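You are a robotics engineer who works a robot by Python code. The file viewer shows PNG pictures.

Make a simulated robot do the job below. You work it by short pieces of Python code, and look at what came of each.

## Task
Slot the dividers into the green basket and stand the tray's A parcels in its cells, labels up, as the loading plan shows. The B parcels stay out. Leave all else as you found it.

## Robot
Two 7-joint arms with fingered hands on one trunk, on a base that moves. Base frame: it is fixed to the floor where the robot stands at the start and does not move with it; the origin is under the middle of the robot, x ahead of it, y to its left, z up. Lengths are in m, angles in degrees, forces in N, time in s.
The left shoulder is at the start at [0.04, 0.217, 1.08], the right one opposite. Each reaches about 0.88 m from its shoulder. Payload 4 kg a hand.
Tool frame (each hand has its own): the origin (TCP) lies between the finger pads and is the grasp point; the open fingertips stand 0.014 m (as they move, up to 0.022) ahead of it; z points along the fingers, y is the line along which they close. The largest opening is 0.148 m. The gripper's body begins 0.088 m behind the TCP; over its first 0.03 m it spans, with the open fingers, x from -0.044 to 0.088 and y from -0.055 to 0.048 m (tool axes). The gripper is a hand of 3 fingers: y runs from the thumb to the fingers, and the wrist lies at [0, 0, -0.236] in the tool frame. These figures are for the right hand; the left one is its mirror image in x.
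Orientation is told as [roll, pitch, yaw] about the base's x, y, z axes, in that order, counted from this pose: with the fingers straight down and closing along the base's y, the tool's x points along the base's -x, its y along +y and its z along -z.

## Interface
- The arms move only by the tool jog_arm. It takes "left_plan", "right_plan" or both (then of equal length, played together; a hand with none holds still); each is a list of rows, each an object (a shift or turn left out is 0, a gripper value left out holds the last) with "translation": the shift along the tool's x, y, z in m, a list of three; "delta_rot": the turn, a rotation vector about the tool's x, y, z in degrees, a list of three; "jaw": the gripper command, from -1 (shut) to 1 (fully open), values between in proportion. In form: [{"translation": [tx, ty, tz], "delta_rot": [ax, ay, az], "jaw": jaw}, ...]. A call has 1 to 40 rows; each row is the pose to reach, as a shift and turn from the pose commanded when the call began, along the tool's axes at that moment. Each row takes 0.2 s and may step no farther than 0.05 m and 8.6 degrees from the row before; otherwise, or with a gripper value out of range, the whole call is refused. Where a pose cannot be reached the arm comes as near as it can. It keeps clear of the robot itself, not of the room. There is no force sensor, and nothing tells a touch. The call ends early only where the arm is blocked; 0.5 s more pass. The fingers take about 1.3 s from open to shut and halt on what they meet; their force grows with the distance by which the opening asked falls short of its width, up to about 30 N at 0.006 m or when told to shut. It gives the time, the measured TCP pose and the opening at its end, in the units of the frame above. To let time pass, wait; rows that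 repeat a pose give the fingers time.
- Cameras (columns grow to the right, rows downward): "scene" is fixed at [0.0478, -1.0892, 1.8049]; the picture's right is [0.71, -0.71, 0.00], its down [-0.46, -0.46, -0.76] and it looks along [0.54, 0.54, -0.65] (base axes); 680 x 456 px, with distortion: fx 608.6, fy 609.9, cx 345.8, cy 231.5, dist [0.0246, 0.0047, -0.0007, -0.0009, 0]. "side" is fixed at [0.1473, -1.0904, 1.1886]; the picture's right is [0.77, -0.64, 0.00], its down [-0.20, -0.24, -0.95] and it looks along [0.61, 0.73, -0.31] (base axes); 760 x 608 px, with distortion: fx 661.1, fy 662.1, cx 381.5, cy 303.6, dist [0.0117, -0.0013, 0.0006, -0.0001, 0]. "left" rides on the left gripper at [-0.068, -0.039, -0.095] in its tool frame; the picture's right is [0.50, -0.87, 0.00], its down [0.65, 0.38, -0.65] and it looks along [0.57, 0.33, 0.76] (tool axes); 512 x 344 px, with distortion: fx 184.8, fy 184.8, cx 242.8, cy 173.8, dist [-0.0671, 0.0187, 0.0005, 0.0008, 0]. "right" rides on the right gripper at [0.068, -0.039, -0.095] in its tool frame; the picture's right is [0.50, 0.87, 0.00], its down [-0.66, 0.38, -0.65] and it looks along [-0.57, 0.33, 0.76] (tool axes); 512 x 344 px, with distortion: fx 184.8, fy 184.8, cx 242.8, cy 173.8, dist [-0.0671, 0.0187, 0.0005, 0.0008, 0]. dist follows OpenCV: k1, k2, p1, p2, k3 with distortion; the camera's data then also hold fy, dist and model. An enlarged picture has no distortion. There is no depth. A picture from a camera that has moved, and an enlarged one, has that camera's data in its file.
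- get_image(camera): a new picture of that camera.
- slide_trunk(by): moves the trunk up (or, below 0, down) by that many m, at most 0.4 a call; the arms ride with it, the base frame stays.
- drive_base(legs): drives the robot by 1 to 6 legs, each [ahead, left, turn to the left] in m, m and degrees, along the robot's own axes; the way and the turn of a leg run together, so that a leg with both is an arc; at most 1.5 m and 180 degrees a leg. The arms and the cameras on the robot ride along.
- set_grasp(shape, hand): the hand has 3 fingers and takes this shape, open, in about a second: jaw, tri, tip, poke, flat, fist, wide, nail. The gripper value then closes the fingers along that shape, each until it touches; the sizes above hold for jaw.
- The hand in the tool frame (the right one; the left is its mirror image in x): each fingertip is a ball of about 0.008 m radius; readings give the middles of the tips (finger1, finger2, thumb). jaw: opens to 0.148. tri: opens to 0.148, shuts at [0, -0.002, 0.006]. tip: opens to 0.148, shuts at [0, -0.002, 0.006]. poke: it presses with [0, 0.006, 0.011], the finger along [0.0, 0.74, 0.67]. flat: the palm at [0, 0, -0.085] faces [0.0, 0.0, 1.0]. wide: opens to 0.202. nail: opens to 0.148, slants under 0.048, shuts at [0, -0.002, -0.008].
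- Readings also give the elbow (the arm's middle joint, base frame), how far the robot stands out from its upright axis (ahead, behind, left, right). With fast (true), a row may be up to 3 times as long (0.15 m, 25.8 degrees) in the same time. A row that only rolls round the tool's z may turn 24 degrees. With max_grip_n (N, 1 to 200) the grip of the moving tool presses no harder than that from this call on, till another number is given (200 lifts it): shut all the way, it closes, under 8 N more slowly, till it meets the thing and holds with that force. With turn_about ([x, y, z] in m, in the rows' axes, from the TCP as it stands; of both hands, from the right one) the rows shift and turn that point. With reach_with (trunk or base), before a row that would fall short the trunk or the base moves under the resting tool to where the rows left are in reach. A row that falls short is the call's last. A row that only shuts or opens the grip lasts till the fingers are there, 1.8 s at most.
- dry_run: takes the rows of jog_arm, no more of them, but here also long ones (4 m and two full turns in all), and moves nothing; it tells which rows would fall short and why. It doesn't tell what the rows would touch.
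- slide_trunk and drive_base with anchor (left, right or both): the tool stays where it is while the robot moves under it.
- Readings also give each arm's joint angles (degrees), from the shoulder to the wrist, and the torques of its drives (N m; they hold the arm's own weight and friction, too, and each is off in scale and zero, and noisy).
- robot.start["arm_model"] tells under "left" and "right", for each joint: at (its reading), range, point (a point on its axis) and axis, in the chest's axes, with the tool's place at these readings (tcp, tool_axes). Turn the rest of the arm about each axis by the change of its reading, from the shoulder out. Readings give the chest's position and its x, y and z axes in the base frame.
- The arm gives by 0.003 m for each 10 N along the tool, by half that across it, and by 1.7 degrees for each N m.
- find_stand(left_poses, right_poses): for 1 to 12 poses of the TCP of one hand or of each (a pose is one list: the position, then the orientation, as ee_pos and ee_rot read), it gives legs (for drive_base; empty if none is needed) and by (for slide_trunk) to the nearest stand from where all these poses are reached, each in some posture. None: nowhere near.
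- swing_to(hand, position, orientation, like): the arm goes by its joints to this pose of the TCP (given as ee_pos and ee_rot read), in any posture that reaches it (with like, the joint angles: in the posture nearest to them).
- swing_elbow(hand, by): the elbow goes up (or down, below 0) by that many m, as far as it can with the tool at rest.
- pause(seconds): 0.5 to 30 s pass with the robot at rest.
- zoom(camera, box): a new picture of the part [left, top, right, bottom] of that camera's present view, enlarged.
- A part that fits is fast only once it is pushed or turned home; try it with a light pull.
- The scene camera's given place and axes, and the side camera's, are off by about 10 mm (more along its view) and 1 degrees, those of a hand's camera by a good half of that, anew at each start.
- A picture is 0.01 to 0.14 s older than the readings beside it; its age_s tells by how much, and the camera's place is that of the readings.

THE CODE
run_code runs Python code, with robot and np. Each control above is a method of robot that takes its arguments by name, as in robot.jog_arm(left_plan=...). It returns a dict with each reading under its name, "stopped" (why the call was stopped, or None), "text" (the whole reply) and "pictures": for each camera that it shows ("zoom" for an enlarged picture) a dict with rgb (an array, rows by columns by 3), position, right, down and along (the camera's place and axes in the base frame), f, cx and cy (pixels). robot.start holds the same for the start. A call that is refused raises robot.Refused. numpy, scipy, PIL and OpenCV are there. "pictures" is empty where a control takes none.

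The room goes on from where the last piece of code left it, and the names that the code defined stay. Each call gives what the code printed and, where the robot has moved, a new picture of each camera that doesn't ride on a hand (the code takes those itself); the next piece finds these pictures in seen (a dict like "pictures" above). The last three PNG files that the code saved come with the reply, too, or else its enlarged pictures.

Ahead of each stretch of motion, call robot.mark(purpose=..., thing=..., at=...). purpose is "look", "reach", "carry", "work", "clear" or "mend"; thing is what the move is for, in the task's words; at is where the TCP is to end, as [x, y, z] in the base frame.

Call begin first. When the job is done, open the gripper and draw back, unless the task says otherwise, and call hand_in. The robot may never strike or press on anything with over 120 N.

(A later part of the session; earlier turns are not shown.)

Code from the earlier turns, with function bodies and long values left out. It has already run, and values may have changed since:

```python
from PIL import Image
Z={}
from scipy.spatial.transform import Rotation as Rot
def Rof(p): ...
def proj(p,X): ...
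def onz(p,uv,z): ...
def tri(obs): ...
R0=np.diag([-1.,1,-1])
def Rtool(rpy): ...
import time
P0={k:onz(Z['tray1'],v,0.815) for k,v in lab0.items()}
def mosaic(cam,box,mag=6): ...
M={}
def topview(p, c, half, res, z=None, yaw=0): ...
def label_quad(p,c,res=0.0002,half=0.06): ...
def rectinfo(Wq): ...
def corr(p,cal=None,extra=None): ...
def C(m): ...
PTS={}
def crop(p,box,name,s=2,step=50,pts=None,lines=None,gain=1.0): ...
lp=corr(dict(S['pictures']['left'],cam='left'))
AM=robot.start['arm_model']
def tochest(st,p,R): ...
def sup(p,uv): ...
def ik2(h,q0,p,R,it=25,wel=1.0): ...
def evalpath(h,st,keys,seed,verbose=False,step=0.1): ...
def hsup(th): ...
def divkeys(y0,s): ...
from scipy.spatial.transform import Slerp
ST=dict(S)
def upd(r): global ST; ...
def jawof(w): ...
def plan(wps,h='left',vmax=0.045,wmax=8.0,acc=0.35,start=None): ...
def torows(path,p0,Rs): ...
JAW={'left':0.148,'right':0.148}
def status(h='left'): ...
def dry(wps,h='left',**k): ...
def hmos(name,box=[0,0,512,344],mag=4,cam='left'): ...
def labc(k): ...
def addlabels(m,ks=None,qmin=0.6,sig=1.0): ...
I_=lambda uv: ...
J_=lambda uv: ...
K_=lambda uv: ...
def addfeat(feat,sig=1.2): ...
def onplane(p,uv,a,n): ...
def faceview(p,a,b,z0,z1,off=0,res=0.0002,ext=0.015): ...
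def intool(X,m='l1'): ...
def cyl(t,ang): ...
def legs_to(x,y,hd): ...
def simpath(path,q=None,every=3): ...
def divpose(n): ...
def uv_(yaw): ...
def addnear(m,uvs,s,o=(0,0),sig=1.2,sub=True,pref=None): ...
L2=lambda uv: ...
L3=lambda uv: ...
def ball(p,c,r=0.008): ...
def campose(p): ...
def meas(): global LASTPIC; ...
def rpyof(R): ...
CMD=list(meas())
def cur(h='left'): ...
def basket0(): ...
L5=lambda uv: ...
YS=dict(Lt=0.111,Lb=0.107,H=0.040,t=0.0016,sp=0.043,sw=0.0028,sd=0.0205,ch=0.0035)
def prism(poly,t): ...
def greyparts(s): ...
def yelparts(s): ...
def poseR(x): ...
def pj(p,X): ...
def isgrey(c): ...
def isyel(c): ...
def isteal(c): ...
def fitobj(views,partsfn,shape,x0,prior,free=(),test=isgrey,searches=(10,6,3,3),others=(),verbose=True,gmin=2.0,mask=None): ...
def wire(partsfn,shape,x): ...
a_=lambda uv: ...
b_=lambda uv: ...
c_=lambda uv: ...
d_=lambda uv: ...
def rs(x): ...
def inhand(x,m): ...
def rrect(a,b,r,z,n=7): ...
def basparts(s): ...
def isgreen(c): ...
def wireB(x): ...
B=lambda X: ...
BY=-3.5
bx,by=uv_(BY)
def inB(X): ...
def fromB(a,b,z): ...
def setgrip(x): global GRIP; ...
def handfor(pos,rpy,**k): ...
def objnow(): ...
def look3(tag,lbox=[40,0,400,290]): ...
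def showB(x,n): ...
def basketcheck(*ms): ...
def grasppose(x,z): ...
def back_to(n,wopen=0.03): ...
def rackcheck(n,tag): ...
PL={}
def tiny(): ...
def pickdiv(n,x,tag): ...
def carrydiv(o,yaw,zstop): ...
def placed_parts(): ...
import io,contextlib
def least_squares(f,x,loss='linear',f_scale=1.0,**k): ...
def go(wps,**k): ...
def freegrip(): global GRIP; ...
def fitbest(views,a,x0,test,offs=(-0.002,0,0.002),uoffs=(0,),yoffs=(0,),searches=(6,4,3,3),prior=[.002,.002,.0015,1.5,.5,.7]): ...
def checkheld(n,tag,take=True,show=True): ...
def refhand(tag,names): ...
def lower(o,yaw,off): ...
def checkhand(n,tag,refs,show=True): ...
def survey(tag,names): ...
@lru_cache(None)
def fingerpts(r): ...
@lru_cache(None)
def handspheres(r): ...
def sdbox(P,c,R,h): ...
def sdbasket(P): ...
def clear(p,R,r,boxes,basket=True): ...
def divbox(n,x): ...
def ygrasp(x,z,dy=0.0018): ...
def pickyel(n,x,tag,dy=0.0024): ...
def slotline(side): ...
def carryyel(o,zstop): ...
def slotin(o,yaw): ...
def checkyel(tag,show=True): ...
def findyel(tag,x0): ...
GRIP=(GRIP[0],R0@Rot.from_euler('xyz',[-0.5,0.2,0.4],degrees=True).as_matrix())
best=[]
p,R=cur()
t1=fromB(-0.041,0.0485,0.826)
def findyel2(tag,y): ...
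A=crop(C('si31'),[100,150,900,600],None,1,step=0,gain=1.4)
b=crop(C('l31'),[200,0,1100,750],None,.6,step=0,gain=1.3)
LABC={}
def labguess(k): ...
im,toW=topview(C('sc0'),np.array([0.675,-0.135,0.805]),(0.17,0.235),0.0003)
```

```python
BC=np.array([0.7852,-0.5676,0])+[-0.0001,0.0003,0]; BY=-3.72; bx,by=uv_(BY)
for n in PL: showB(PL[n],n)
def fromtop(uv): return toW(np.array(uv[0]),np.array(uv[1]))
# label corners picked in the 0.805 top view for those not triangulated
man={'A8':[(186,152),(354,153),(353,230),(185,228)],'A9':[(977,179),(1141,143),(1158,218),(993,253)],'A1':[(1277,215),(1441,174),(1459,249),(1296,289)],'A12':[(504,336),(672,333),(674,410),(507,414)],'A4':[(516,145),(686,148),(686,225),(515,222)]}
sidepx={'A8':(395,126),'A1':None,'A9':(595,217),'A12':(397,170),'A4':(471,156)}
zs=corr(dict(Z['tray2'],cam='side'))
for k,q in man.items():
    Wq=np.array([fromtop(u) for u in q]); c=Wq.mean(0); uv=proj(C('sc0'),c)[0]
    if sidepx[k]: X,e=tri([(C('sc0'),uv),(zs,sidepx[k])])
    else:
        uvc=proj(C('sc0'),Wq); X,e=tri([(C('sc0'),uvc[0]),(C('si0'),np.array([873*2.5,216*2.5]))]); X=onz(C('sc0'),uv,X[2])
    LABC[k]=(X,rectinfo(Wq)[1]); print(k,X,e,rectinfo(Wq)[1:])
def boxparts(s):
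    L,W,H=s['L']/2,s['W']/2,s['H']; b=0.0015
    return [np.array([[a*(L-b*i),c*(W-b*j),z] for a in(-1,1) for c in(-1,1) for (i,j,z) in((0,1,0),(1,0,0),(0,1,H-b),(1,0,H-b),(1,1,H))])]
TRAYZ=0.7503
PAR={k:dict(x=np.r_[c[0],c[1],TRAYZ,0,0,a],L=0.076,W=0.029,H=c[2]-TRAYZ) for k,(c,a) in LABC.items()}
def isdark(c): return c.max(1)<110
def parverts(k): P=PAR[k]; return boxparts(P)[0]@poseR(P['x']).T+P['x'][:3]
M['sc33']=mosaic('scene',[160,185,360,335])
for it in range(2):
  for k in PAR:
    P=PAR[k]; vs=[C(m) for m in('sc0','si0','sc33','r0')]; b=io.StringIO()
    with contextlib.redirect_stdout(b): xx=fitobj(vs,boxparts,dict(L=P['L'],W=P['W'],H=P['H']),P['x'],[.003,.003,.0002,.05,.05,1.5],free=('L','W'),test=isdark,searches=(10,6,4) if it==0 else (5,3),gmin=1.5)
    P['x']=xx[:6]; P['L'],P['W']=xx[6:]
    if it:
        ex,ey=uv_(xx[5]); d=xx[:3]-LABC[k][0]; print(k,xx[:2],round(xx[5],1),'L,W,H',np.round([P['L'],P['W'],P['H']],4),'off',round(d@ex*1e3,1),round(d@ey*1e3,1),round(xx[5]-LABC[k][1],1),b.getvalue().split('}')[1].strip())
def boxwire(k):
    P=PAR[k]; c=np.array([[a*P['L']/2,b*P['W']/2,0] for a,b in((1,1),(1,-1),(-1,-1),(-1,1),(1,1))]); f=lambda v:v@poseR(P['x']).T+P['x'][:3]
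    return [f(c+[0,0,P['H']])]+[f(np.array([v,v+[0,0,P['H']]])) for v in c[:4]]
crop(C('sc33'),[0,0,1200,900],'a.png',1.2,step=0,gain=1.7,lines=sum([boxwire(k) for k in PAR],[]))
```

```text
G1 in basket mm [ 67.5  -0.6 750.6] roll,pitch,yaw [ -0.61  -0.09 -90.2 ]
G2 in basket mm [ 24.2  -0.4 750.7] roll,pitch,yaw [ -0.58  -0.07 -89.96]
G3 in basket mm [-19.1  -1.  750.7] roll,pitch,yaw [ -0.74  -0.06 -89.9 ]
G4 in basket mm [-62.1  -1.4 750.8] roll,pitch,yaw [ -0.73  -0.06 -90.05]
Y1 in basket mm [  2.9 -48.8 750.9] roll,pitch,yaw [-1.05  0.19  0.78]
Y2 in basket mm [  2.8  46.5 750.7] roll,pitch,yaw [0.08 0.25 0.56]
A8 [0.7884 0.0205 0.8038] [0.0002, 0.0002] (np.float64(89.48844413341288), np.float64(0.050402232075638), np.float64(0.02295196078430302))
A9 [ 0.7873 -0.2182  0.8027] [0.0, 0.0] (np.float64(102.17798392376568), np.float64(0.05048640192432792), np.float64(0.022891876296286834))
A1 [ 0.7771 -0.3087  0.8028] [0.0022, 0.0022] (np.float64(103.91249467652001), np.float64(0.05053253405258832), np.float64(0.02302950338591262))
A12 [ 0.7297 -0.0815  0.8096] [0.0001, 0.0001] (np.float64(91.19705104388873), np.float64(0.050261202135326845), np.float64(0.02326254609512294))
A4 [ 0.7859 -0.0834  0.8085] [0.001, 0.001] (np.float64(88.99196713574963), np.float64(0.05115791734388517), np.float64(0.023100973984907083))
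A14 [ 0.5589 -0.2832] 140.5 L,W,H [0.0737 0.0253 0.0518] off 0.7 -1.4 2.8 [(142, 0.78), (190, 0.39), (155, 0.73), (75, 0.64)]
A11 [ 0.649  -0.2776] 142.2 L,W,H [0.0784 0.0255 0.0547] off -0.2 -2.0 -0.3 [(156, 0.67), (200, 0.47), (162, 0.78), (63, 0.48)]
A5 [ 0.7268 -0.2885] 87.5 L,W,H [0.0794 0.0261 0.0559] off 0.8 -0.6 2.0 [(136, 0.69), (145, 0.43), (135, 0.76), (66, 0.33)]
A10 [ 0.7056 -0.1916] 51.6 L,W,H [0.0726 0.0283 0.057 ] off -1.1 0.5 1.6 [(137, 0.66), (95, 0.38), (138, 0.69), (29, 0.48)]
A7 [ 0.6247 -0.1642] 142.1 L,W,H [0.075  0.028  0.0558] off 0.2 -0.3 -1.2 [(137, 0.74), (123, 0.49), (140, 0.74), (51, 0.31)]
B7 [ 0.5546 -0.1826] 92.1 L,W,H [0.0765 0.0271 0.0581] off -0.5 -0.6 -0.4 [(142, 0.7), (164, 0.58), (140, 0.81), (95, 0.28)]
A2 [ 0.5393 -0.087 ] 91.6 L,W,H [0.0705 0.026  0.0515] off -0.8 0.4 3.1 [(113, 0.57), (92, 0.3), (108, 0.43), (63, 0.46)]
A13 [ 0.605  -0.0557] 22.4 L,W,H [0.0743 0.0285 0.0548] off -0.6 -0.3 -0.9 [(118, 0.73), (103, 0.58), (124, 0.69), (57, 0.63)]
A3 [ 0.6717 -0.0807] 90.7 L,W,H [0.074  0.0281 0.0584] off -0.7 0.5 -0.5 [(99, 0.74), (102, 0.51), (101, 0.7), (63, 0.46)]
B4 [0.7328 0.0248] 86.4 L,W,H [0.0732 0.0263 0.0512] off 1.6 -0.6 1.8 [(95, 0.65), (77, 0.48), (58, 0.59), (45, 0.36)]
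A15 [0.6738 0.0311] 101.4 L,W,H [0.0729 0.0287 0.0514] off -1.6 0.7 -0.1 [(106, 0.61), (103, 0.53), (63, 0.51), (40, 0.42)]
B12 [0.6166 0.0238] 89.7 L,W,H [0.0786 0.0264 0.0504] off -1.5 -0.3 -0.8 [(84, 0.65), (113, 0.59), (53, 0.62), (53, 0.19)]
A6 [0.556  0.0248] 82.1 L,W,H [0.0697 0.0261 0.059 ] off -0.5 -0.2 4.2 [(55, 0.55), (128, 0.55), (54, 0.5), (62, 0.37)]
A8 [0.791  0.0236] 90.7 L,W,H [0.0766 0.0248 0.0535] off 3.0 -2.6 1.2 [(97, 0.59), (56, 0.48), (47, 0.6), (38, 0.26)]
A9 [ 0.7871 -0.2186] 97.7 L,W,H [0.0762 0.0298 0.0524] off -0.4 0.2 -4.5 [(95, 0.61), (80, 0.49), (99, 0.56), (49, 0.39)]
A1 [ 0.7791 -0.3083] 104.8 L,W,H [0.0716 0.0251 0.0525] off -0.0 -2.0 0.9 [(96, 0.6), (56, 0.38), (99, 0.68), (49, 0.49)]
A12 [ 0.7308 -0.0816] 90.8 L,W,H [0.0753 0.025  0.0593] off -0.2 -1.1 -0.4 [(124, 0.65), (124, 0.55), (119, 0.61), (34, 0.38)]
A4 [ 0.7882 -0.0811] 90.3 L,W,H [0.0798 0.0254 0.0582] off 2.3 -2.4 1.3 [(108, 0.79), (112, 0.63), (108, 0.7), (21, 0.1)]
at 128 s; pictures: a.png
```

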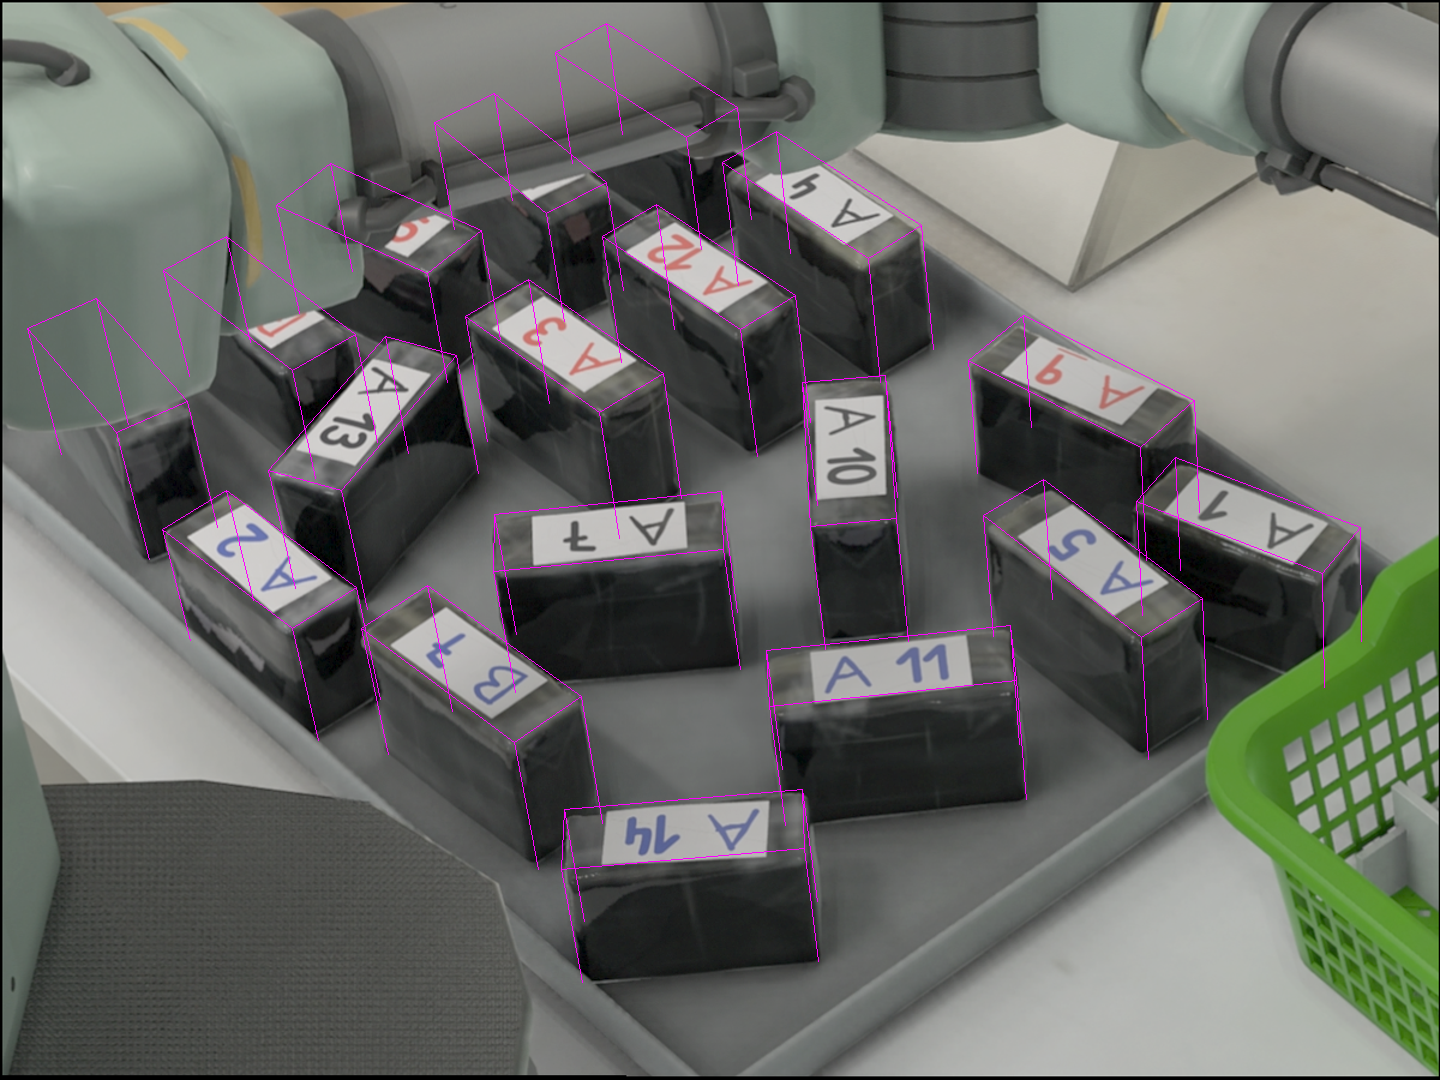

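```python
for k,P in PAR.items():
    c,a=LABC[k]; d=np.clip(P['x'][5]-a,-3,3); P['x'][5]=a+0.6*d; P['x'][:2]=0.4*P['x'][:2]+0.6*c[:2]; P['W']=0.028; P['L']=float(np.clip(P['L'],0.073,0.08))
for m in('l0','l1','l2','l3','l23','r0'):
    p=M[m]; c=Rof(p)@(np.array([0.147,-1.09,1.19])-p['position']); print(m,c[2]>0,(c[:2]/c[2]*184.8+[242.8,173.8]).round(0))
PLAN=[['A1','A2','A3'],['A6','A5','A4'],['A7','A8','A9'],['A12','A11','A10'],['A13','A14','A15']]
CELL={k:(r,c) for r,row in enumerate(PLAN) for c,k in enumerate(row)}
Rb=Rot.from_euler('z',BY,degrees=True).as_matrix()
def cellbounds(k):
    r,c=CELL[k]; gx=[inB(PL[n])[0] for n in('G4','G3','G2','G1')]; yy=[inB(PL['Y2'])[1],inB(PL['Y1'])[1]]
    x0=-0.1085 if r==0 else gx[r-1]+0.0016; x1=0.1085 if r==4 else gx[r]-0.0016
    y1=0.137 if c==0 else yy[c-1]-0.002; y0=-0.139 if c==2 else yy[c]+0.002
    return x0,x1,y0,y1
def parbox(k): P=PAR[k]; return (P['x'][:3]+poseR(P['x'])[:,2]*P['H']/2,poseR(P['x']),np.array([P['L'],P['W'],P['H']])/2)
def cellbox(k,slack=0.003):
    x0,x1,y0,y1=cellbounds(k); P=PAR[k]; return (fromB((x0+x1)/2,(y0+y1)/2,0.7507+P['H']/2),Rb,np.array([P['W']/2+slack,P['L']/2+0.002,P['H']/2]))
RC=(0.028+0.016)/1.5   # tip radius at contact
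def handclear(p,R,r,boxes,basket=True):
    P,Rr,lab=handspheres(round(r,4)); W=P@R.T+p; d=(sdbasket(W)-Rr).min()-0.0015 if basket else 1.
    for c,Rq,h in boxes: d=min(d,(sdbox(W,c,Rq,h)-Rr).min())
    return d
def parcel_edge_pts(k):
    P=PAR[k]; zs=np.linspace(0,P['H'],13); return np.array([[a*P['L']/2,b*P['W']/2,z] for a in(-1,0,1) for b in(-1,1) for z in zs])
DEPTH=0.0085
def gripof(k,phi=0,depth=DEPTH):
    # parcel frame (u length, v towards the fingers, w up from bottom) -> hand pose in that frame
    P=PAR[k]; Rh=Rot.from_euler('x',phi,degrees=True).as_matrix()@R0
    r=RC/np.cos(np.radians(phi)); tips=np.array([[0,r/2,0.006],[0,-r,0.006]])@Rh.T
    return np.array([0,-tips[:,1].mean(),P['H']-depth-tips[:,2].max()]),Rh,r
def placeopt(k,flip,present,mh=0.003,mp=0.0028,boxes=None):
    from scipy.optimize import minimize
    x0,x1,y0,y1=cellbounds(k); dv=[divbox(n,PL[n]) for n in PL]; nb=[(boxes or {}).get(j) or cellbox(j) for j in present if abs(CELL[j][0]-CELL[k][0])<=1 and abs(CELL[j][1]-CELL[k][1])<=1]
    E=parcel_edge_pts(k); yaw=BY+(90 if flip else -90); t,Rh,r=gripof(k)
    def pose(v):
        Ro=Rot.from_euler('xyz',[v[3],v[4],yaw],degrees=True).as_matrix(); o=fromB(v[0]/1e3,v[1]/1e3,0.7507+v[2]/1e3); return o,Ro
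    def cons(v):
        o,Ro=pose(v); p=o+Ro@t; R=Ro@Rh; out=[]
        for dz in(0,0.008,0.018,0.03):
            out.append(handclear(p+[0,0,dz],R,r,dv+nb)-mh); out.append(handclear(p+[0,0,dz]+R[:,1]*0.0009,R,r+0.0035,dv+nb)-mh+0.0015)
        W=E@Ro.T+o; q=np.array([(W-BC)@bx,(W-BC)@by]).T; r_,c_=CELL[k]; low=W[:,2]<0.7935
        out+=[(q[low,0].min()-x0-mp) if r_>0 else 1,(x1-q[low,0].max()-mp) if r_<4 else 1,(q[low,1].min()-y0-mp),(y1-q[low,1].max()-mp),sdbasket(W).min()-mp,W[:,2].min()-0.7507-0.001]
        for c,Rq,h in nb: out.append(sdbox(W,c,Rq,h).min()-0.001)
        return np.array(out)*1e3
    cx,cy=(x0+x1)*500,(y0+y1)*500
    f=lambda v:v[2]+0.025*v[3]**2+0.06*v[4]**2+0.03*(v[0]-cx)**2+0.05*(v[1]-cy)**2
    best=None
    for ro in(0,6,-6):
        s=minimize(f,[cx,cy,22,ro,0],method='SLSQP',constraints=dict(type='ineq',fun=cons),bounds=[(cx-12,cx+12),(cy-8,cy+8),(0,45),(-12,12),(-8,8)],options=dict(maxiter=60,eps=0.05))
        if cons(s.x).min()>-0.3 and(best is None or s.fun<best.fun): best=s
    if best is None: return None
    v=best.x; o,Ro=pose(v); return dict(v=v,o=o,Ro=Ro,p=o+Ro@t,R=Ro@Rh,low=(E@Ro.T+o)[:,2].min()-0.7507,cost=best.fun,dc=(v[0]-cx,v[1]-cy))
t0=time.time()
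first=PLAN[0]+PLAN[4]+PLAN[2]
for k in first+PLAN[1]+PLAN[3]:
    for flip in(0,1):
        s=placeopt(k,flip,[j for j in first if j!=k]); print(k,flip,None if s is None else (np.round(s['dc'],1),s['v'][2:].round(1),round(s['low']*1e3,1)))
print(time.time()-t0); tiny()
```

```text
l0 False [-745.  162.]
l1 False [-653.  209.]
l2 False [-628.  214.]
l3 False [-529.  143.]
l23 True [6633. 3765.]
r0 False [490. 289.]
A1 0 (array([ 0.4, -0. ]), array([ 21.8, -12. ,  -0. ]), np.float64(18.9))
A1 1 (array([ 2.3, -0.7]), array([10.1,  6.3, -0.7]), np.float64(8.1))
A2 0 (array([ 1.6, -0. ]), array([ 20.4, -11.6,  -0. ]), np.float64(17.6))
A2 1 (array([ 2.4, -0. ]), array([11. ,  6.2, -0. ]), np.float64(9.5))
A3 0 (array([-0.2,  0.5]), array([ 12.5, -12. ,  -0.2]), np.float64(9.5))
A3 1 (array([1.1, 1.4]), array([4.4, 6.8, 1.3]), np.float64(2.0))
A13 0 (array([ 3.2, -2. ]), array([13.9, 12. ,  0.2]), np.float64(10.8))
A13 1 (array([ 0.6, -0. ]), array([ 27.2, -12. ,  -0. ]), np.float64(24.3))
A14 0 (array([2.5, 0.3]), array([16.2, 12. , -0.1]), np.float64(13.2))
A14 1 (array([-0.5,  0. ]), array([ 29.5, -12. ,  -0. ]), np.float64(26.6))
Traceback (most recent call last):
  File "code68", line 56, in <module>
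    s=placeopt(k,flip,[j for j in first if j!=k]); print(k,flip,None if s is None else (np.round(s['dc'],1),s['v'][2:].round(1),round(s['low']*1e3,1)))
  File "code68", line 48, in placeopt
    s=minimize(f,[cx,cy,22,ro,0],method='SLSQP',constraints=dict(type='ineq',fun=cons),bounds=[(cx-12,cx+12),(cy-8,cy+8),(0,45),(-12,12),(-8,8)],options=dict(maxiter=60,eps=0.05))
  File "code68", line 41, in cons
    out+=[(q[low,0].min()-x0-mp) if r_>0 else 1,(x1-q[low,0].max()-mp) if r_<4 else 1,(q[low,1].min()-y0-mp),(y1-q[low,1].max()-mp),sdbasket(W).min()-mp,W[:,2].min()-0.7507-0.001]
           ~~~~~~~~~~~~^^
ValueError: zero-size array to reduction operation minimum which has no identity
at 128 s; pictures: none, as the robot has not moved
```

```python
def placeopt(k,flip,present,mh=0.003,mp=0.0028,boxes=None,grip=None,maxroll=10):
    from scipy.optimize import minimize
    x0,x1,y0,y1=cellbounds(k); dv=[divbox(n,PL[n]) for n in PL]; nb=[(boxes or {}).get(j) or cellbox(j) for j in present if abs(CELL[j][0]-CELL[k][0])<=1 and abs(CELL[j][1]-CELL[k][1])<=1]
    E=parcel_edge_pts(k); yaw=BY+(90 if flip else -90); t,Rh,r=grip or gripof(k); r_,c_=CELL[k]; bot=E[:,2]==0
    def pose(v):
        Ro=Rot.from_euler('xyz',[v[3],v[4],yaw],degrees=True).as_matrix(); o=fromB(v[0]/1e3,v[1]/1e3,0.7507+v[2]/1e3); return o,Ro
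    def cons(v):
        o,Ro=pose(v); p=o+Ro@t; R=Ro@Rh; out=[]
        for dz in(0,0.008,0.018,0.03):
            out.append(handclear(p+[0,0,dz],R,r,dv+nb)-mh); out.append(handclear(p+[0,0,dz]+R[:,1]*0.0009,R,r+0.0035,dv+nb)-mh+0.0015)
        W=E@Ro.T+o; q=np.array([(W-BC)@bx,(W-BC)@by]).T; low=(W[:,2]<0.7935)|bot
        out+=[(q[low,0].min()-x0-mp) if r_>0 else q[bot,0].min()-x0-0.002,(x1-q[low,0].max()-mp) if r_<4 else x1-q[bot,0].max()-0.002,(q[low,1].min()-y0-mp),(y1-q[low,1].max()-mp),sdbasket(W).min()-mp,W[:,2].min()-0.7507-0.001]
        for c,Rq,h in nb: out.append(sdbox(W,c,Rq,h).min()-0.001)
        return np.array(out)*1e3
    cx,cy=(x0+x1)*500,(y0+y1)*500
    f=lambda v:v[2]+0.025*v[3]**2+0.06*v[4]**2+0.05*(v[0]-cx)**2+0.08*(v[1]-cy)**2
    best=None
    for ro in(0,6,-6):
        s=minimize(f,[cx,cy,22,ro,0],method='SLSQP',constraints=dict(type='ineq',fun=cons),bounds=[(cx-12,cx+12),(cy-8,cy+8),(0,34),(-maxroll,maxroll),(-8,8)],options=dict(maxiter=60,eps=0.05))
        if cons(s.x).min()>-0.3 and(best is None or s.fun<best.fun): best=s
    if best is None: return None
    v=best.x; o,Ro=pose(v); return dict(v=v,o=o,Ro=Ro,p=o+Ro@t,R=Ro@Rh,low=(E@Ro.T+o)[:,2].min()-0.7507,cost=best.fun,dc=(v[0]-cx,v[1]-cy),flip=flip)
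PO={}
for k in first+PLAN[1]+PLAN[3]:
    line=k
    for flip in(0,1):
        s=PO[k,flip]=placeopt(k,flip,[j for j in first if j!=k]); line+=f'   flip{flip}: '+('none' if s is None else f"dc {np.round(s['dc'],1)} z,roll,pitch {s['v'][2:].round(1)} low {s['low']*1e3:.1f}")
    print(line)
def pickpose(k,side,gap=0.0035):
    P=PAR[k]; t,Rh,r=gripof(k); Ro=Rot.from_euler('z',P['x'][5]-180*(1-side),degrees=True).as_matrix(); ro=r+2*gap/1.5
    return P['x'][:3]+Ro@t,Ro@Rh,r,ro
def pickclear(k,side,present,gap=0.003):
    p,R,r,ro=pickpose(k,side,gap); p=p+R[:,1]*(ro-r)/4; out=[]
    for j in present:
        if j!=k:
            d=handclear(p,R,ro,[parbox(j)],basket=False)
            if d<0.003: out.append((j,round(float(d)*1e3,1)))
    return out
for k in CELL: print(k,round(PAR[k]['x'][5]),'yaw-180:',pickclear(k,0,PAR),' yaw:',pickclear(k,1,PAR))
tiny()
```

```text
A1   flip0: dc [ 2.5 -1.5] z,roll,pitch [ 24.3 -10.   -0.9] low 21.3   flip1: dc [ 2.3 -0.5] z,roll,pitch [10.1  6.3 -0.8] low 8.1
A2   flip0: dc [ 2.8 -0. ] z,roll,pitch [ 24.2 -10.   -0. ] low 21.7   flip1: dc [ 2.4 -0. ] z,roll,pitch [11.   6.2 -0. ] low 9.5
A3   flip0: dc [ 1.6 -0. ] z,roll,pitch [ 17.6 -10.   -0.2] low 15.0   flip1: dc [1.1 0.9] z,roll,pitch [4.4 6.8 1.5] low 1.8
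A13   flip0: dc [ 0.7 -1.1] z,roll,pitch [18.1  9.4  0. ] low 15.8   flip1: dc [-0.7  0. ] z,roll,pitch [ 29.2 -10.   -0. ] low 26.8
A14   flip0: dc [ 0.7 -0.7] z,roll,pitch [19.8  9.9 -0. ] low 17.3   flip1: dc [-1.6 -0. ] z,roll,pitch [32.4 -9.6 -0.1] low 30.0
A15   flip0: dc [0.9 1.7] z,roll,pitch [20.6 10.  -1.1] low 17.5   flip1: none
A7   flip0: dc [-0.  -0.1] z,roll,pitch [ 4.5 -0.1 -0. ] low 4.5   flip1: dc [-0.  -0.2] z,roll,pitch [ 4.4  0.1 -0. ] low 4.4
A8   flip0: dc [-0.1 -0. ] z,roll,pitch [ 6.7 -0.1 -0. ] low 6.7   flip1: dc [-0.1 -0. ] z,roll,pitch [ 6.7  0.1 -0. ] low 6.7
A9   flip0: dc [-0.   0.6] z,roll,pitch [ 7.9 -0.1 -0. ] low 7.9   flip1: dc [0.  0.7] z,roll,pitch [ 7.9  0.1 -0. ] low 7.9
A6   flip0: dc [-1.3 -0. ] z,roll,pitch [13.7  1.9 -0. ] low 13.2   flip1: dc [-0.3 -0. ] z,roll,pitch [13.8 -2.5 -0. ] low 13.1
A5   flip0: dc [-0.9 -0. ] z,roll,pitch [15.3  1.5 -0.2] low 14.8   flip1: dc [-0.7 -0. ] z,roll,pitch [15.4 -1.6 -0. ] low 15.1
A4   flip0: dc [ 2.5 -0. ] z,roll,pitch [15.  -1.4 -0. ] low 14.7   flip1: dc [ 2.5 -0. ] z,roll,pitch [15.1  1.4 -0. ] low 14.7
A12   flip0: dc [-0.9 -0. ] z,roll,pitch [15.5 -1.1  0.2] low 15.1   flip1: dc [0.7 0. ] z,roll,pitch [15.5  0.2 -0. ] low 15.4
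A11   flip0: dc [-0.6 -0. ] z,roll,pitch [17.3 -1.4 -0.1] low 16.9   flip1: dc [ 0.7 -0.1] z,roll,pitch [17.1  0.7 -0. ] low 17.0
A10   flip0: dc [-1.1 -0. ] z,roll,pitch [14.4 -1.3 -0.1] low 14.0   flip1: dc [ 0.6 -0. ] z,roll,pitch [14.3  0.3 -0. ] low 14.3
A1 104 yaw-180: [('A5', -5.6), ('A9', -0.3)]  yaw: [('A5', -9.5)]
A2 90 yaw-180: [('A13', -7.4)]  yaw: [('A13', -5.0)]
A3 91 yaw-180: []  yaw: [('A13', -7.0), ('A12', -1.3)]
A6 80 yaw-180: []  yaw: []
A5 87 yaw-180: [('A11', -1.7)]  yaw: [('A1', -6.1)]
A4 90 yaw-180: [('A12', -2.3)]  yaw: [('A12', 2.9)]
A7 143 yaw-180: []  yaw: [('B7', -2.4)]
A8 90 yaw-180: [('B4', 0.1)]  yaw: [('B4', 2.2)]
A9 100 yaw-180: []  yaw: [('A1', 2.8)]
A12 91 yaw-180: [('A3', -0.2)]  yaw: [('A4', -1.0)]
A11 142 yaw-180: []  yaw: []
A10 51 yaw-180: []  yaw: []
A13 23 yaw-180: [('A3', -5.3)]  yaw: [('A2', 2.3), ('B12', -5.4)]
A14 139 yaw-180: []  yaw: []
A15 101 yaw-180: [('B4', -2.9), ('B12', -0.1)]  yaw: [('B4', 0.7), ('B12', -1.7)]
at 128 s; pictures: a.png
```

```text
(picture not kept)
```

```python
ORDER=[('A3',0,1),('A13',0,0),('A2',1,1),('A14',0,0),('A15',0,0),('A8',0,0),('A7',0,0),('A9',0,0),('A11',0,0),('A5',0,0),('A1',1,1),('A6',0,0),('A12',0,0),('A10',0,0),('A4',0,0)]
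def keys_for(k,side,flip):
    p,R,_,_=pickpose(k,side); s=PO[k,flip]; a=rpyof(R); b=rpyof(s['R'])
    up=lambda q,z:[q[0],q[1],z]
    return [(up(p,0.88),a),(p,a),(up(p,0.89),a),(up(s['p'],0.91),b),(s['p'],b),(up(s['p'],0.88),b)]
allk=sum([keys_for(*o) for o in ORDER],[])
res=[]; t0=time.time()
for th in(20,30,43.5):
  for sx in(0.29,0.32):
    for sy in(-0.33,-0.37):
      for cz in(1.08,1.16):
        a=np.radians(-th); off=np.array([0.04*np.cos(a)-0.217*np.sin(a),0.04*np.sin(a)+0.217*np.cos(a)]); b=np.array([sx,sy])-off
        if b[0]>0.465-0.02-hsup(th): continue
        st=(float(round(b[0],3)),float(round(b[1],3)),-th,cz)
        res.append((round(float(evalpath('left',st,allk,[80,60,-90,100,-120,100,-120],step=0.2)),1),st,(sx,sy)))
res.sort(key=lambda r:-r[0]); print(time.time()-t0)
for r in res[:8]: print(r)
evalpath('left',res[0][1],[(np.round(p,2),np.round(a)) for i,(p,a) in enumerate(allk) if i%6 in(1,4)],[80,60,-90,100,-120,100,-120],True)
tiny()
```

```text
42.06867456436157
(-226.8, (0.142, -0.46, -43.5, 1.16), (0.32, -0.33))
(-235.5, (0.112, -0.46, -43.5, 1.16), (0.29, -0.33))
(-238.5, (0.177, -0.498, -30, 1.16), (0.32, -0.33))
(-261.3, (0.142, -0.46, -43.5, 1.08), (0.32, -0.33))
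(-261.8, (0.177, -0.498, -30, 1.08), (0.32, -0.33))
(-262.9, (0.142, -0.5, -43.5, 1.16), (0.32, -0.37))
(-263.6, (0.177, -0.538, -30, 1.16), (0.32, -0.37))
(-265.5, (0.112, -0.46, -43.5, 1.08), (0.29, -0.33))
   [ 0.68 -0.08  0.81] [  0.   0. -89.] [  39.  114.  -90.  103.  -89.   47. -164.] 0.0 elbow [ 0.5  -0.02  1.25]
   [ 0.69 -0.65  0.81] [ 7.  1. 86.] [  66.   38.  -71.   82. -138.  111.   44.] 0.0 elbow [ 0.66 -0.37  1.05]
   [ 0.61 -0.06  0.8 ] [   0.    0. -157.] [  31.  119.  -98.  113.  -88.   28. -172.] 0.1843 elbow [ 0.49 -0.03  1.29]
   [ 0.88 -0.48  0.82] [  9.   0. -94.] [ -66.  141.   12.   73.  -58.   42. -147.] 0.026 elbow [ 0.67 -0.35  1.25]
   [ 0.53 -0.09  0.8 ] [ 0.  0. 90.] [  28.  122. -104.  129. -128.   21.   64.] 0.0 elbow [ 0.48 -0.03  1.3 ]
   [ 0.7  -0.56  0.81] [ 6. -0. 86.] [  61.   51.  -68.   95. -138.  112.   43.] 0.0 elbow [ 0.67 -0.29  1.05]
   [ 0.56 -0.28  0.8 ] [  0.   0. -41.] [  52.  100.  -93.  143. -140.   73.  -58.] 0.0 elbow [ 0.55 -0.04  1.18]
   [ 0.87 -0.57  0.82] [ 10.  -0. -94.] [  79.   46.  -91.   66. -128.   88. -144.] 0.0 elbow [ 0.68 -0.34  1.11]
   [0.68 0.03 0.8 ] [  0.   0. -79.] [  69.  117. -111.   84.  -90.   61. -172.] 0.0373 elbow [0.45 0.01 1.2 ]
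   [ 0.87 -0.67  0.82] [ 10.  -1. -94.] [  79.   28.  -89.   43. -127.   88. -150.] 0.0 elbow [ 0.66 -0.45  1.1 ]
   [0.8  0.02 0.8 ] [  0.   0. -90.] [  61.   97. -104.   52.  -78.   71. -172.] 0.1327 elbow [ 0.56 -0.05  1.16]
   [ 0.79 -0.57  0.81] [ -0.  -0. -94.] [  72.   48.  -81.   77. -131.  100. -143.] 0.0 elbow [ 0.68 -0.32  1.08]
   [ 0.63 -0.16  0.8 ] [  0.   0. -37.] [  44.  113.  -92.  121. -114.   51.  -84.] 0.0 elbow [ 0.5  -0.02  1.24]
   [ 0.8  -0.48  0.81] [ -0.  -0. -94.] [  64.   60.  -73.   85. -133.  101. -149.] 0.0 elbow [ 0.66 -0.24  1.08]
   [ 0.79 -0.22  0.8 ] [  0.   0. -80.] [  48.   92.  -74.   90. -110.   76. -149.] 0.0 elbow [ 0.58 -0.07  1.15]
   [ 0.79 -0.66  0.81] [ -0.  -0. -94.] [  77.   34.  -88.   60. -126.   97. -144.] 0.0 elbow [ 0.67 -0.41  1.09]
   [ 0.65 -0.27  0.8 ] [  0.   0. -38.] [  55.   99.  -87.  125. -125.   72.  -74.] 0.0 elbow [ 0.56 -0.05  1.18]
   [ 0.84 -0.57  0.82] [ -1.  -0. -94.] [  79.   44.  -90.   60. -122.   96. -154.] 0.0 elbow [ 0.68 -0.35  1.11]
   [ 0.73 -0.29  0.8 ] [  0.   0. -93.] [  68.   91.  -93.  108. -120.   79. -143.] 0.0 elbow [ 0.59 -0.08  1.15]
   [ 0.75 -0.57  0.82] [  1.  -0. -94.] [  78.   51.  -92.   89. -127.   95. -130.] 0.0 elbow [ 0.68 -0.3   1.11]
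   [ 0.77 -0.31  0.8 ] [  0.   0. 104.] [  53.   85.  -73.   99. -121.   84.   48.] 0.0 elbow [ 0.61 -0.1   1.13]
   [ 0.71 -0.47  0.81] [ 6. -1. 86.] [  63.   65.  -75.  102. -130.  103.   43.] 0.0 elbow [ 0.66 -0.21  1.09]
   [0.56 0.02 0.81] [   0.    0. -100.] [  58.  130. -115.  107.  -90.   43. -172.] 0.0688 elbow [0.39 0.02 1.26]
   [ 0.75 -0.47  0.82] [  2.  -0. -94.] [  53.   64.  -59.  101. -143.  109. -142.] 0.0 elbow [ 0.65 -0.21  1.06]
   [ 0.74 -0.08  0.81] [  0.   0. -89.] [  41.  107.  -85.   90.  -88.   57. -172.] 0.0066 elbow [ 0.53 -0.03  1.22]
   [ 0.84 -0.48  0.82] [ -1.   0. -94.] [  72.   57.  -80.   72. -128.  100. -157.] 0.0 elbow [ 0.67 -0.26  1.1 ]
   [ 0.71 -0.2   0.8 ] [   0.    0. -129.] [  36.  103.  -74.  109. -108.   61. -172.] 0.0412 elbow [ 0.55 -0.05  1.21]
   [ 0.83 -0.67  0.82] [ -1.  -0. -94.] [  81.   26.  -93.   37. -118.   96. -158.] 0.0 elbow [ 0.65 -0.46  1.11]
   [ 0.79 -0.08  0.81] [  0.   0. -90.] [  49.  100.  -85.   77.  -92.   68. -172.] 0.0394 elbow [ 0.55 -0.04  1.19]
   [ 0.75 -0.66  0.82] [ -1.  -0. -94.] [  75.   36.  -83.   72. -132.  103. -138.] 0.0 elbow [ 0.67 -0.4   1.09]
at 128 s; pictures: a.png
```

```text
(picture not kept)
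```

```python
def margin(st,p,rpy):
    best=(-999,None)
    pc,Rc=tochest(st,p,Rtool(rpy))
    for seed in([70,90,-85,100,-120,90,-120],[70,90,-85,100,-120,90,30]):
        q,e=ik2('left',seed,pc,Rc,it=40); rg=AM['left']['rg']; mg=np.minimum(q-rg[:,0],rg[:,1]-q); mg[3]=min(q[3]-20,144-q[3]); m=mg.min()-e*1000
        if m>best[0]: best=(m,q)
    return best
stands={'S1':(0.193,-0.32,-43.5,1.08),'S2a':(0.13,-0.47,-43.5,1.08),'S2b':(0.165,-0.51,-30,1.08),'S2c':(0.165,-0.51,-30,1.14)}
for k in CELL:
    line=f'{k:4s}'
    for n,st in stands.items():
        line+=' | '
        for side in(0,1):
            p,R,_,_=pickpose(k,side); m,q=margin(st,p,rpyof(R)); m2,_=margin(st,p+[0,0,0.09],rpyof(R)); line+=f'{max(min(m,m2),-9):3.0f}({q[6]:4.0f})'
        line+=' pl'
        for flip in(0,1):
            s=PO[k,flip]; line+='  -' if s is None else f"{max(min(margin(st,s['p'],rpyof(s['R']))[0],margin(st,s['p']+[0,0,.09],rpyof(s['R']))[0]),-9):3.0f}"
    print(line)
tiny()
```

```text
A1   |  37(-118) 34(  64) pl 40 41 |  16(-144) 32(  39) pl 20 40 |  20(-145) 34(  36) pl 22 40 |  24(-141) 36(  41) pl 25 39
A2   |  -9( 172) -9(  55) pl 38 43 |   9(-159)  6(  22) pl 27 41 |  12( 160) 15(  10) pl 27 42 |  13(-149) 15(  20) pl 30 41
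A3   |  13(-139) 10(  39) pl 28 40 |  13( 159) 23(   5) pl 28 43 |  12( 160) 36(   1) pl 28 44 |   9( 163) 37(   7) pl 31 43
A6   |   4(-140)  2(  29) pl 39 36 |   6( 156)  4( -31) pl 25 35 |  18( 149) 16( -25) pl 27 35 |  18( 154) 17( -20) pl 31 34
A5   |  24(-129) 21(  54) pl 42 39 |  13(-155) 32(  27) pl 32 37 |   9(-157) 33(  23) pl 32 38 |  13(-152) 32(  29) pl 36 36
A4   |  11(-156) 34(  23) pl 27 32 |  12( 160) 40( -10) pl 29 41 |   8( 164) 29( -14) pl 29 42 |   5( 167) 41(  -9) pl 33 41
A7   |  -6( -67) -9( 115) pl 34 39 |  22(-103) 19(  79) pl 18 37 |  22(-107) 19(  75) pl 19 38 |  22(-100) 19(  83) pl 22 38
A8   |  10( 162) 34(   7) pl 32 41 |  28( 144) 36( -32) pl 23 39 |  22( 141) 25( -35) pl 23 40 |  25( 144) 31( -33) pl 26 40
A9   |  29(-132) 32(  50) pl 10 19 |   9(-160) 38(  23) pl 22 41 |   4(-161) 31(  19) pl 23 42 |   9(-158) 37(  24) pl 26 41
A12  |  18(-147) 22(  32) pl 23 40 |  13( 159) 31(  -2) pl  8 37 |   8( 164) 42(  -5) pl  9 40 |  -0( 172) 46(   1) pl 13 40
A11  |   6( -59)  5( 124) pl 18 34 |  18( -87) 16(  95) pl 11 40 |  18( -93) 16(  90) pl 11 42 |  18( -87) 16(  96) pl 15 42
A10  |   2(-166) 14(  11) pl -9 -9 |  16( 156) 34( -20) pl  6 28 |  17( 155) 34( -24) pl  6 28 |  10( 162) 34( -18) pl 11 27
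A13  |   1( 148)  1( -27) pl 28 35 |  14( 117) 12( -64) pl 15 33 |  27( 114) 25( -68) pl 15 36 |  28( 121) 26( -60) pl 19 36
A14  |  -9( -41) -9( 142) pl 25 37 |  -2( -74) -9( 108) pl 18 36 |  -0( -81) -9( 103) pl 19 38 |  -4( -74) -9( 110) pl 22 37
A15  |  12(-149) 17(  31) pl -9  - |  -9(-172) 21(  -8) pl 16  - |  15( 157) 34( -11) pl 17  - |  12( 160) 35(  -6) pl 21  -
at 128 s; pictures: a.png
```

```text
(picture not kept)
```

```python
def pickcl(k,side,present,du=0,depth=DEPTH,gt=0.003,gf=0.003,phi=0):
    P=PAR[k]; t,Rh,r=gripof(k,phi,depth); Ro=Rot.from_euler('z',P['x'][5]-180*(1-side),degrees=True).as_matrix(); dr=(gt+gf)/1.5
    p=P['x'][:3]+Ro@(t+[du,dr-gt,0]); R=Ro@Rh
    return p,R,r+dr,{j:round(float(min(handclear(p+[0,0,dz],R,r+dr,[parbox(j)],basket=False) for dz in(0,0.005)))*1e3,1) for j in present if j!=k}
for k,side,gone in(('A13',1,[]),('A15',0,[]),('A15',1,[]),('A3',1,['A13']),('A12',1,['A13','A3']),('A8',1,[]),('A7',1,[]),('A5',0,[]),('A2',1,['A13'])):
    out=[]
    for du in(-.008,-.004,0,.004,.008):
        for phi in(-6,-3,0,3,6):
            cl=pickcl(k,side,[j for j in PAR if j not in gone],du,0.0075,0.0025,0.0025,phi)[3]; w=sorted(cl.items(),key=lambda a:a[1])[:2]; out.append((w[0][1],du,phi,w))
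    print(k,side,'best',max(out)[1:],'| phi0',max(o for o in out if o[2]==0)[1:],'| plain',[o for o in out if o[1]==0 and o[2]==0][0][3])
tiny()
```

```text
A13 1 best (-0.004, 6, [('B12', -2.8), ('A2', -0.4)]) | phi0 (-0.008, 0, [('A2', -3.3), ('B12', -2.7)]) | plain [('B12', -4.5), ('A2', 3.0)]
A15 0 best (-0.008, 0, [('B12', -0.4), ('B4', -0.0)]) | phi0 (-0.008, 0, [('B12', -0.4), ('B4', -0.0)]) | plain [('B4', -1.9), ('B12', 0.9)]
A15 1 best (0.008, 3, [('B12', 0.4), ('B4', 0.8)]) | phi0 (-0.008, 0, [('B4', 0.2), ('B12', 0.6)]) | plain [('B12', -0.8), ('B4', 1.6)]
A3 1 best (0.008, -6, [('A12', 2.1), ('B12', 12.3)]) | phi0 (0, 0, [('A12', -0.3), ('B12', 22.1)]) | plain [('A12', -0.3), ('B12', 22.1)]
A12 1 best (0.008, -6, [('A4', 1.9), ('B4', 22.0)]) | phi0 (0.008, 0, [('A4', -0.1), ('B4', 23.0)]) | plain [('A4', -0.2), ('A10', 29.1)]
A8 1 best (0.008, 6, [('B4', 5.3), ('A4', 25.3)]) | phi0 (0.008, 0, [('B4', 4.4), ('A4', 26.0)]) | plain [('B4', 3.0), ('A4', 19.1)]
A7 1 best (-0.008, 6, [('B7', 5.1), ('A3', 10.1)]) | phi0 (-0.008, 0, [('B7', 3.8), ('A3', 12.8)]) | plain [('B7', -1.3), ('A3', 10.6)]
A5 0 best (-0.008, 0, [('A1', 4.0), ('A11', 4.6)]) | phi0 (-0.008, 0, [('A1', 4.0), ('A11', 4.6)]) | plain [('A11', -0.9), ('A1', 6.1)]
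A2 1 best (0.008, -6, [('B7', 32.0), ('A6', 32.9)]) | phi0 (0.008, 0, [('B7', 30.9), ('A6', 31.9)]) | plain [('B7', 26.4), ('A6', 38.0)]
at 128 s; pictures: a.png
```

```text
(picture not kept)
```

```python
ORDER=[('A3',0,1),('A8',1,1),('A13',0,0),('A14',0,0),('A7',0,0),('A15',1,0),('A2',1,1),('A9',1,1),('A4',1,1),('A12',1,1),('A10',1,1),('A11',1,1),('A5',0,0),('A1',1,1),('A6',1,1)]
for th,sx,sy,cz in((20,0.29,-0.38,1.08),(25,0.29,-0.38,1.08),(25,0.29,-0.38,1.14),(25,0.275,-0.37,1.08),(30,0.29,-0.39,1.08)):
    a=np.radians(-th); off=np.array([0.04*np.cos(a)-0.217*np.sin(a),0.04*np.sin(a)+0.217*np.cos(a)]); b=np.array([sx,sy])-off; st=(b[0],b[1],-th,cz); line=''
    for k,side,flip in ORDER[2:]:
        p,R,_,_=pickpose(k,side); s=PO[k,flip]
        m1=min(margin(st,p+[0,0,dz],rpyof(R))[0] for dz in(0,0.1)); m2=min(margin(st,s['p']+[0,0,dz],rpyof(s['R']))[0] for dz in(0,0.1)); line+=f' {k}:{m1:.0f}/{m2:.0f}'
    print(np.round(st,3),line)
p,R,_,_=pickpose('A14',0); print(margin((0.162,-0.56,-25,1.08),p+[0,0,.1],rpyof(R)),margin((0.162,-0.56,-25,1.08),p,rpyof(R)))
im,_=topview(lp,np.array([0.0,-0.8,0.0]),(0.7,0.7),0.003); Image.fromarray(im).save('a.png')
```

```text
[  0.178  -0.57  -20.      1.08 ]  A13:38/10 A14:6/14 A7:30/14 A15:39/13 A2:24/42 A9:34/42 A4:29/42 A12:26/41 A10:31/30 A11:22/42 A5:7/28 A1:36/40 A6:28/36
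[  0.162  -0.56  -25.      1.08 ]  A13:33/10 A14:6/14 A7:30/13 A15:43/13 A2:22/42 A9:31/42 A4:25/42 A12:30/40 A10:32/30 A11:22/42 A5:7/27 A1:35/40 A6:23/36
[  0.162  -0.56  -25.      1.14 ]  A13:34/14 A14:5/18 A7:30/17 A15:44/18 A2:23/40 A9:36/41 A4:36/41 A12:42/41 A10:40/29 A11:21/42 A5:7/31 A1:36/39 A6:24/35
[  0.147  -0.55  -25.      1.08 ]  A13:36/6 A14:8/10 A7:32/11 A15:44/6 A2:25/42 A9:32/41 A4:27/42 A12:26/41 A10:31/18 A11:24/36 A5:7/25 A1:35/41 A6:25/36
[  0.147  -0.558 -30.      1.08 ]  A13:28/9 A14:6/14 A7:31/12 A15:38/14 A2:17/41 A9:29/41 A4:22/41 A12:40/40 A10:38/32 A11:22/41 A5:7/27 A1:32/40 A6:19/35
(np.float64(6.1945008038758544), array([  72.4737,   97.776 ,  -61.3034,  137.8055, -119.8761,  118.3239, -104.4076])) (np.float64(5.866065360070098), array([  63.6482,   97.3035,  -77.4437,  138.1339, -126.2728,   94.2334,  -91.9048]))
at 128 s; pictures: a.png
```

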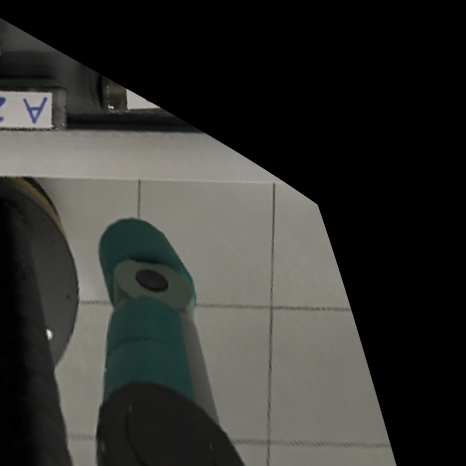

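```python
YAW=float(rpyof(CMD[1])[2]); ONTRAY=set(PAR); PLACED={}
def sdbasket_full(P):
    a=(P-BC)@bx; b=(P-BC)@by; inside=(np.abs(a)<0.1235)&(np.abs(b)<0.1558)
    d=sdbox(P,fromB(0,0,0.792),Rb,np.array([0.136,0.169,0.045]))
    for s in(-1,1): d=np.minimum(d,sdbox(P,fromB(0,s*0.164,0.843),Rb,np.array([0.056,0.007,0.012])))
    return np.where(inside,sdbasket(P),d)
def worldboxes(skip=()):
    return {**{j:parbox(j) for j in ONTRAY if j not in skip},**{j:b for j,b in PLACED.items() if j not in skip},**{n:divbox(n,PL[n]) for n in PL},'post':(np.array([0.615,-0.80,1.0]),np.eye(3),np.array([0.03,0.025,0.8]))}
def pathcheck(wps,held=None,skip=(),first=1):
    path=plan(wps); p0,Rs=cur(); bxs=worldboxes(skip); worst={}
    prev=(p0,Rs,JAW['left'])
    for i,(x,R,w) in enumerate(path):
        if i>=first:
          for f in(0.5,1):
            xx=prev[0]+(x-prev[0])*f; RR=Slerp([0,1],Rot.from_matrix([prev[1],R]))(f).as_matrix()
            P,Rr,_=handspheres(round(RC if held else w/2+0.008,3)); W=P@RR.T+xx; sets=[('hand',W,Rr)]
            if held: sets.append(('parcel',(parcel_edge_pts(held)@GRIP[1].T+GRIP[0])@RR.T+xx,0))
            for nm,W,Rr in sets:
                for j,d in [('basket',(sdbasket_full(W)-Rr).min())]+[(j,(sdbox(W,*b)-Rr).min()) for j,b in bxs.items()]:
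                    if d<worst.get((nm,j),(0.006,))[0]: worst[nm,j]=(d,i)
        prev=(x,R,w)
    print('near:',{f'{a}-{b}':(round(float(d)*1e3,1),i) for (a,b),(d,i) in worst.items()},'of',len(path)); return min([d for d,i in worst.values()]+[1])
def transit(a,b,rpa,rpb,w=None,bulge=0.0,ba=0.04,bb=0.04):
    n=max(2,int(np.ceil(abs(rpb[2]-rpa[2])/70))); out=[]
    for i in range(n+1):
        f=i/n; q=np.array(a)+(np.array(b)-a)*f+np.array([bulge,0,0])*4*f*(1-f); d=dict(p=q,rpy=list(np.array(rpa)+(np.array(rpb)-rpa)*f),b=ba if i==0 else bb if i==n else 0.08)
        if w is not None and i>=n/2: d['w']=w
        out.append(d)
    return out
def unwrap(R,near): a=rpyof(R); a[2]+=360*np.round((near-a[2])/360); return a
def drycheck(w):
    path=plan(w); idx=np.unique(np.linspace(0,len(path)-1,min(40,len(path))).round().astype(int))
    t=robot.dry_run(left_plan=torows([path[i] for i in idx],*cur()))['text']
    if 'every row is in reach' not in t: print(t); raise RuntimeError('not in reach')
def choosepick(k,side,du=0):
    for gt,gf,depth in((0.007,0.006,0.0095),(0.006,0.005,0.009),(0.005,0.004,DEPTH),(0.004,0.0035,DEPTH),(0.003,0.003,0.008),(0.0025,0.0025,0.0078)):
        p,R,ro,cl=pickcl(k,side,ONTRAY,du,depth,gt,gf)
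        if min(cl.values())>2.5: break
    print(k,'gaps',gt,gf,'depth',depth,sorted(cl.items(),key=lambda a:a[1])[:2]); return dict(k=k,side=side,du=du,depth=depth,p=p,R=R,w=2*(ro-0.008))
def reach(k,side,yaw,du=0,bulge=0.0,exit_=None):
    global PK,YAW
    PK=choosepick(k,side,du); p,R=cur(); a=unwrap(R,YAW); b=unwrap(PK['R'],yaw); g=PK['p']
    up=p+[0,0,0.03] if exit_ is None else exit_
    A=np.array([p[0],p[1],0.89]); Bp=np.array([g[0],g[1],0.872]); dirn=(Bp-A)/np.linalg.norm(Bp-A)
    a2=np.array([a[0]*0.4,a[1]*0.4,a[2]])
    w=[dict(p=up,v=0.022,b=0.012)]+transit(A+dirn*0.008,Bp-dirn*0.008,a2,b,w=PK['w'],bulge=bulge,ba=0.03,bb=0.035)+[dict(p=g+[0,0,0.03],rpy=b,v=0.025)]
    m=pathcheck(w,skip=[j for j in list(PLACED)[-1:]]); drycheck(w); assert m>-0.001
    robot.mark(purpose='reach',thing='parcel '+k,at=[float(v) for v in g]); YAW=b[2]
    return go(w,tol=0.007)
def labelnow(tag,c,ref=None,box=[110,60,400,300]):
    hmos(tag,box,2); p=C(tag)
    if ref is not None:
        q=C(ref); p=dict(p,position=q['position'],right=q['right'],down=q['down'],along=q['along'])
    try: r=label_quad(p,c)
    except Exception: r=None
    if r is None: print('label not found'); return None
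    cc,a,Lh,Wd=rectinfo(r[0]); s=np.sqrt(0.0503*0.0232/(Lh*Wd)); cc2=p['position']+(cc-p['position'])*s
    return cc,a,Lh,Wd,r[1],cc2
def hovercheck(k):
    c=PAR[k]['x'][:3]+[0,0,PAR[k]['H']]; r=labelnow('h'+k,c)
    if r: print('label off mm',((r[0]-LABC[k][0])[:2]*1e3).round(1),'yaw',round(r[1]-LABC[k][1],1),'size',np.round(r[2:4],4),'q',r[4],'by size',((r[5]-LABC[k][0])*1e3).round(1))
    p=C('h'+k); crop(p,[0,0,p['rgb'].shape[1],p['rgb'].shape[0]],'a.png',1,step=0,gain=1.5,lines=boxwire(k)); return r
r=reach('A3',0,-89); h=hovercheck('A3')
```

```text
A3 gaps 0.006 0.005 depth 0.009 [('A12', 3.3), ('A13', 12.6)]
near: {} of 17
t 132.4 pos [ 0.683  -0.0808  0.8348] [ -0.26  -0.04 -89.11] w 0.0573 err mm [ 2.3 -0.7 -1. ] deg [-0.04  0.26  0.03] 
  q [76.0, 115.2, -83.1, 131.4, -119.2, 98.2, -149.1] elbow [0.5194, 0.1446, 1.1108] chest z 1.0773 tq [2.01, 6.92, 5.0, 1.74, 0.24, 0.29, 0.2]
label off mm [0.2 0.6] yaw -0.2 size [0.0499 0.023 ] q 1 by size [ 0.5  1.2 -1.1]
at 132 s; pictures: scene, side, a.png
```

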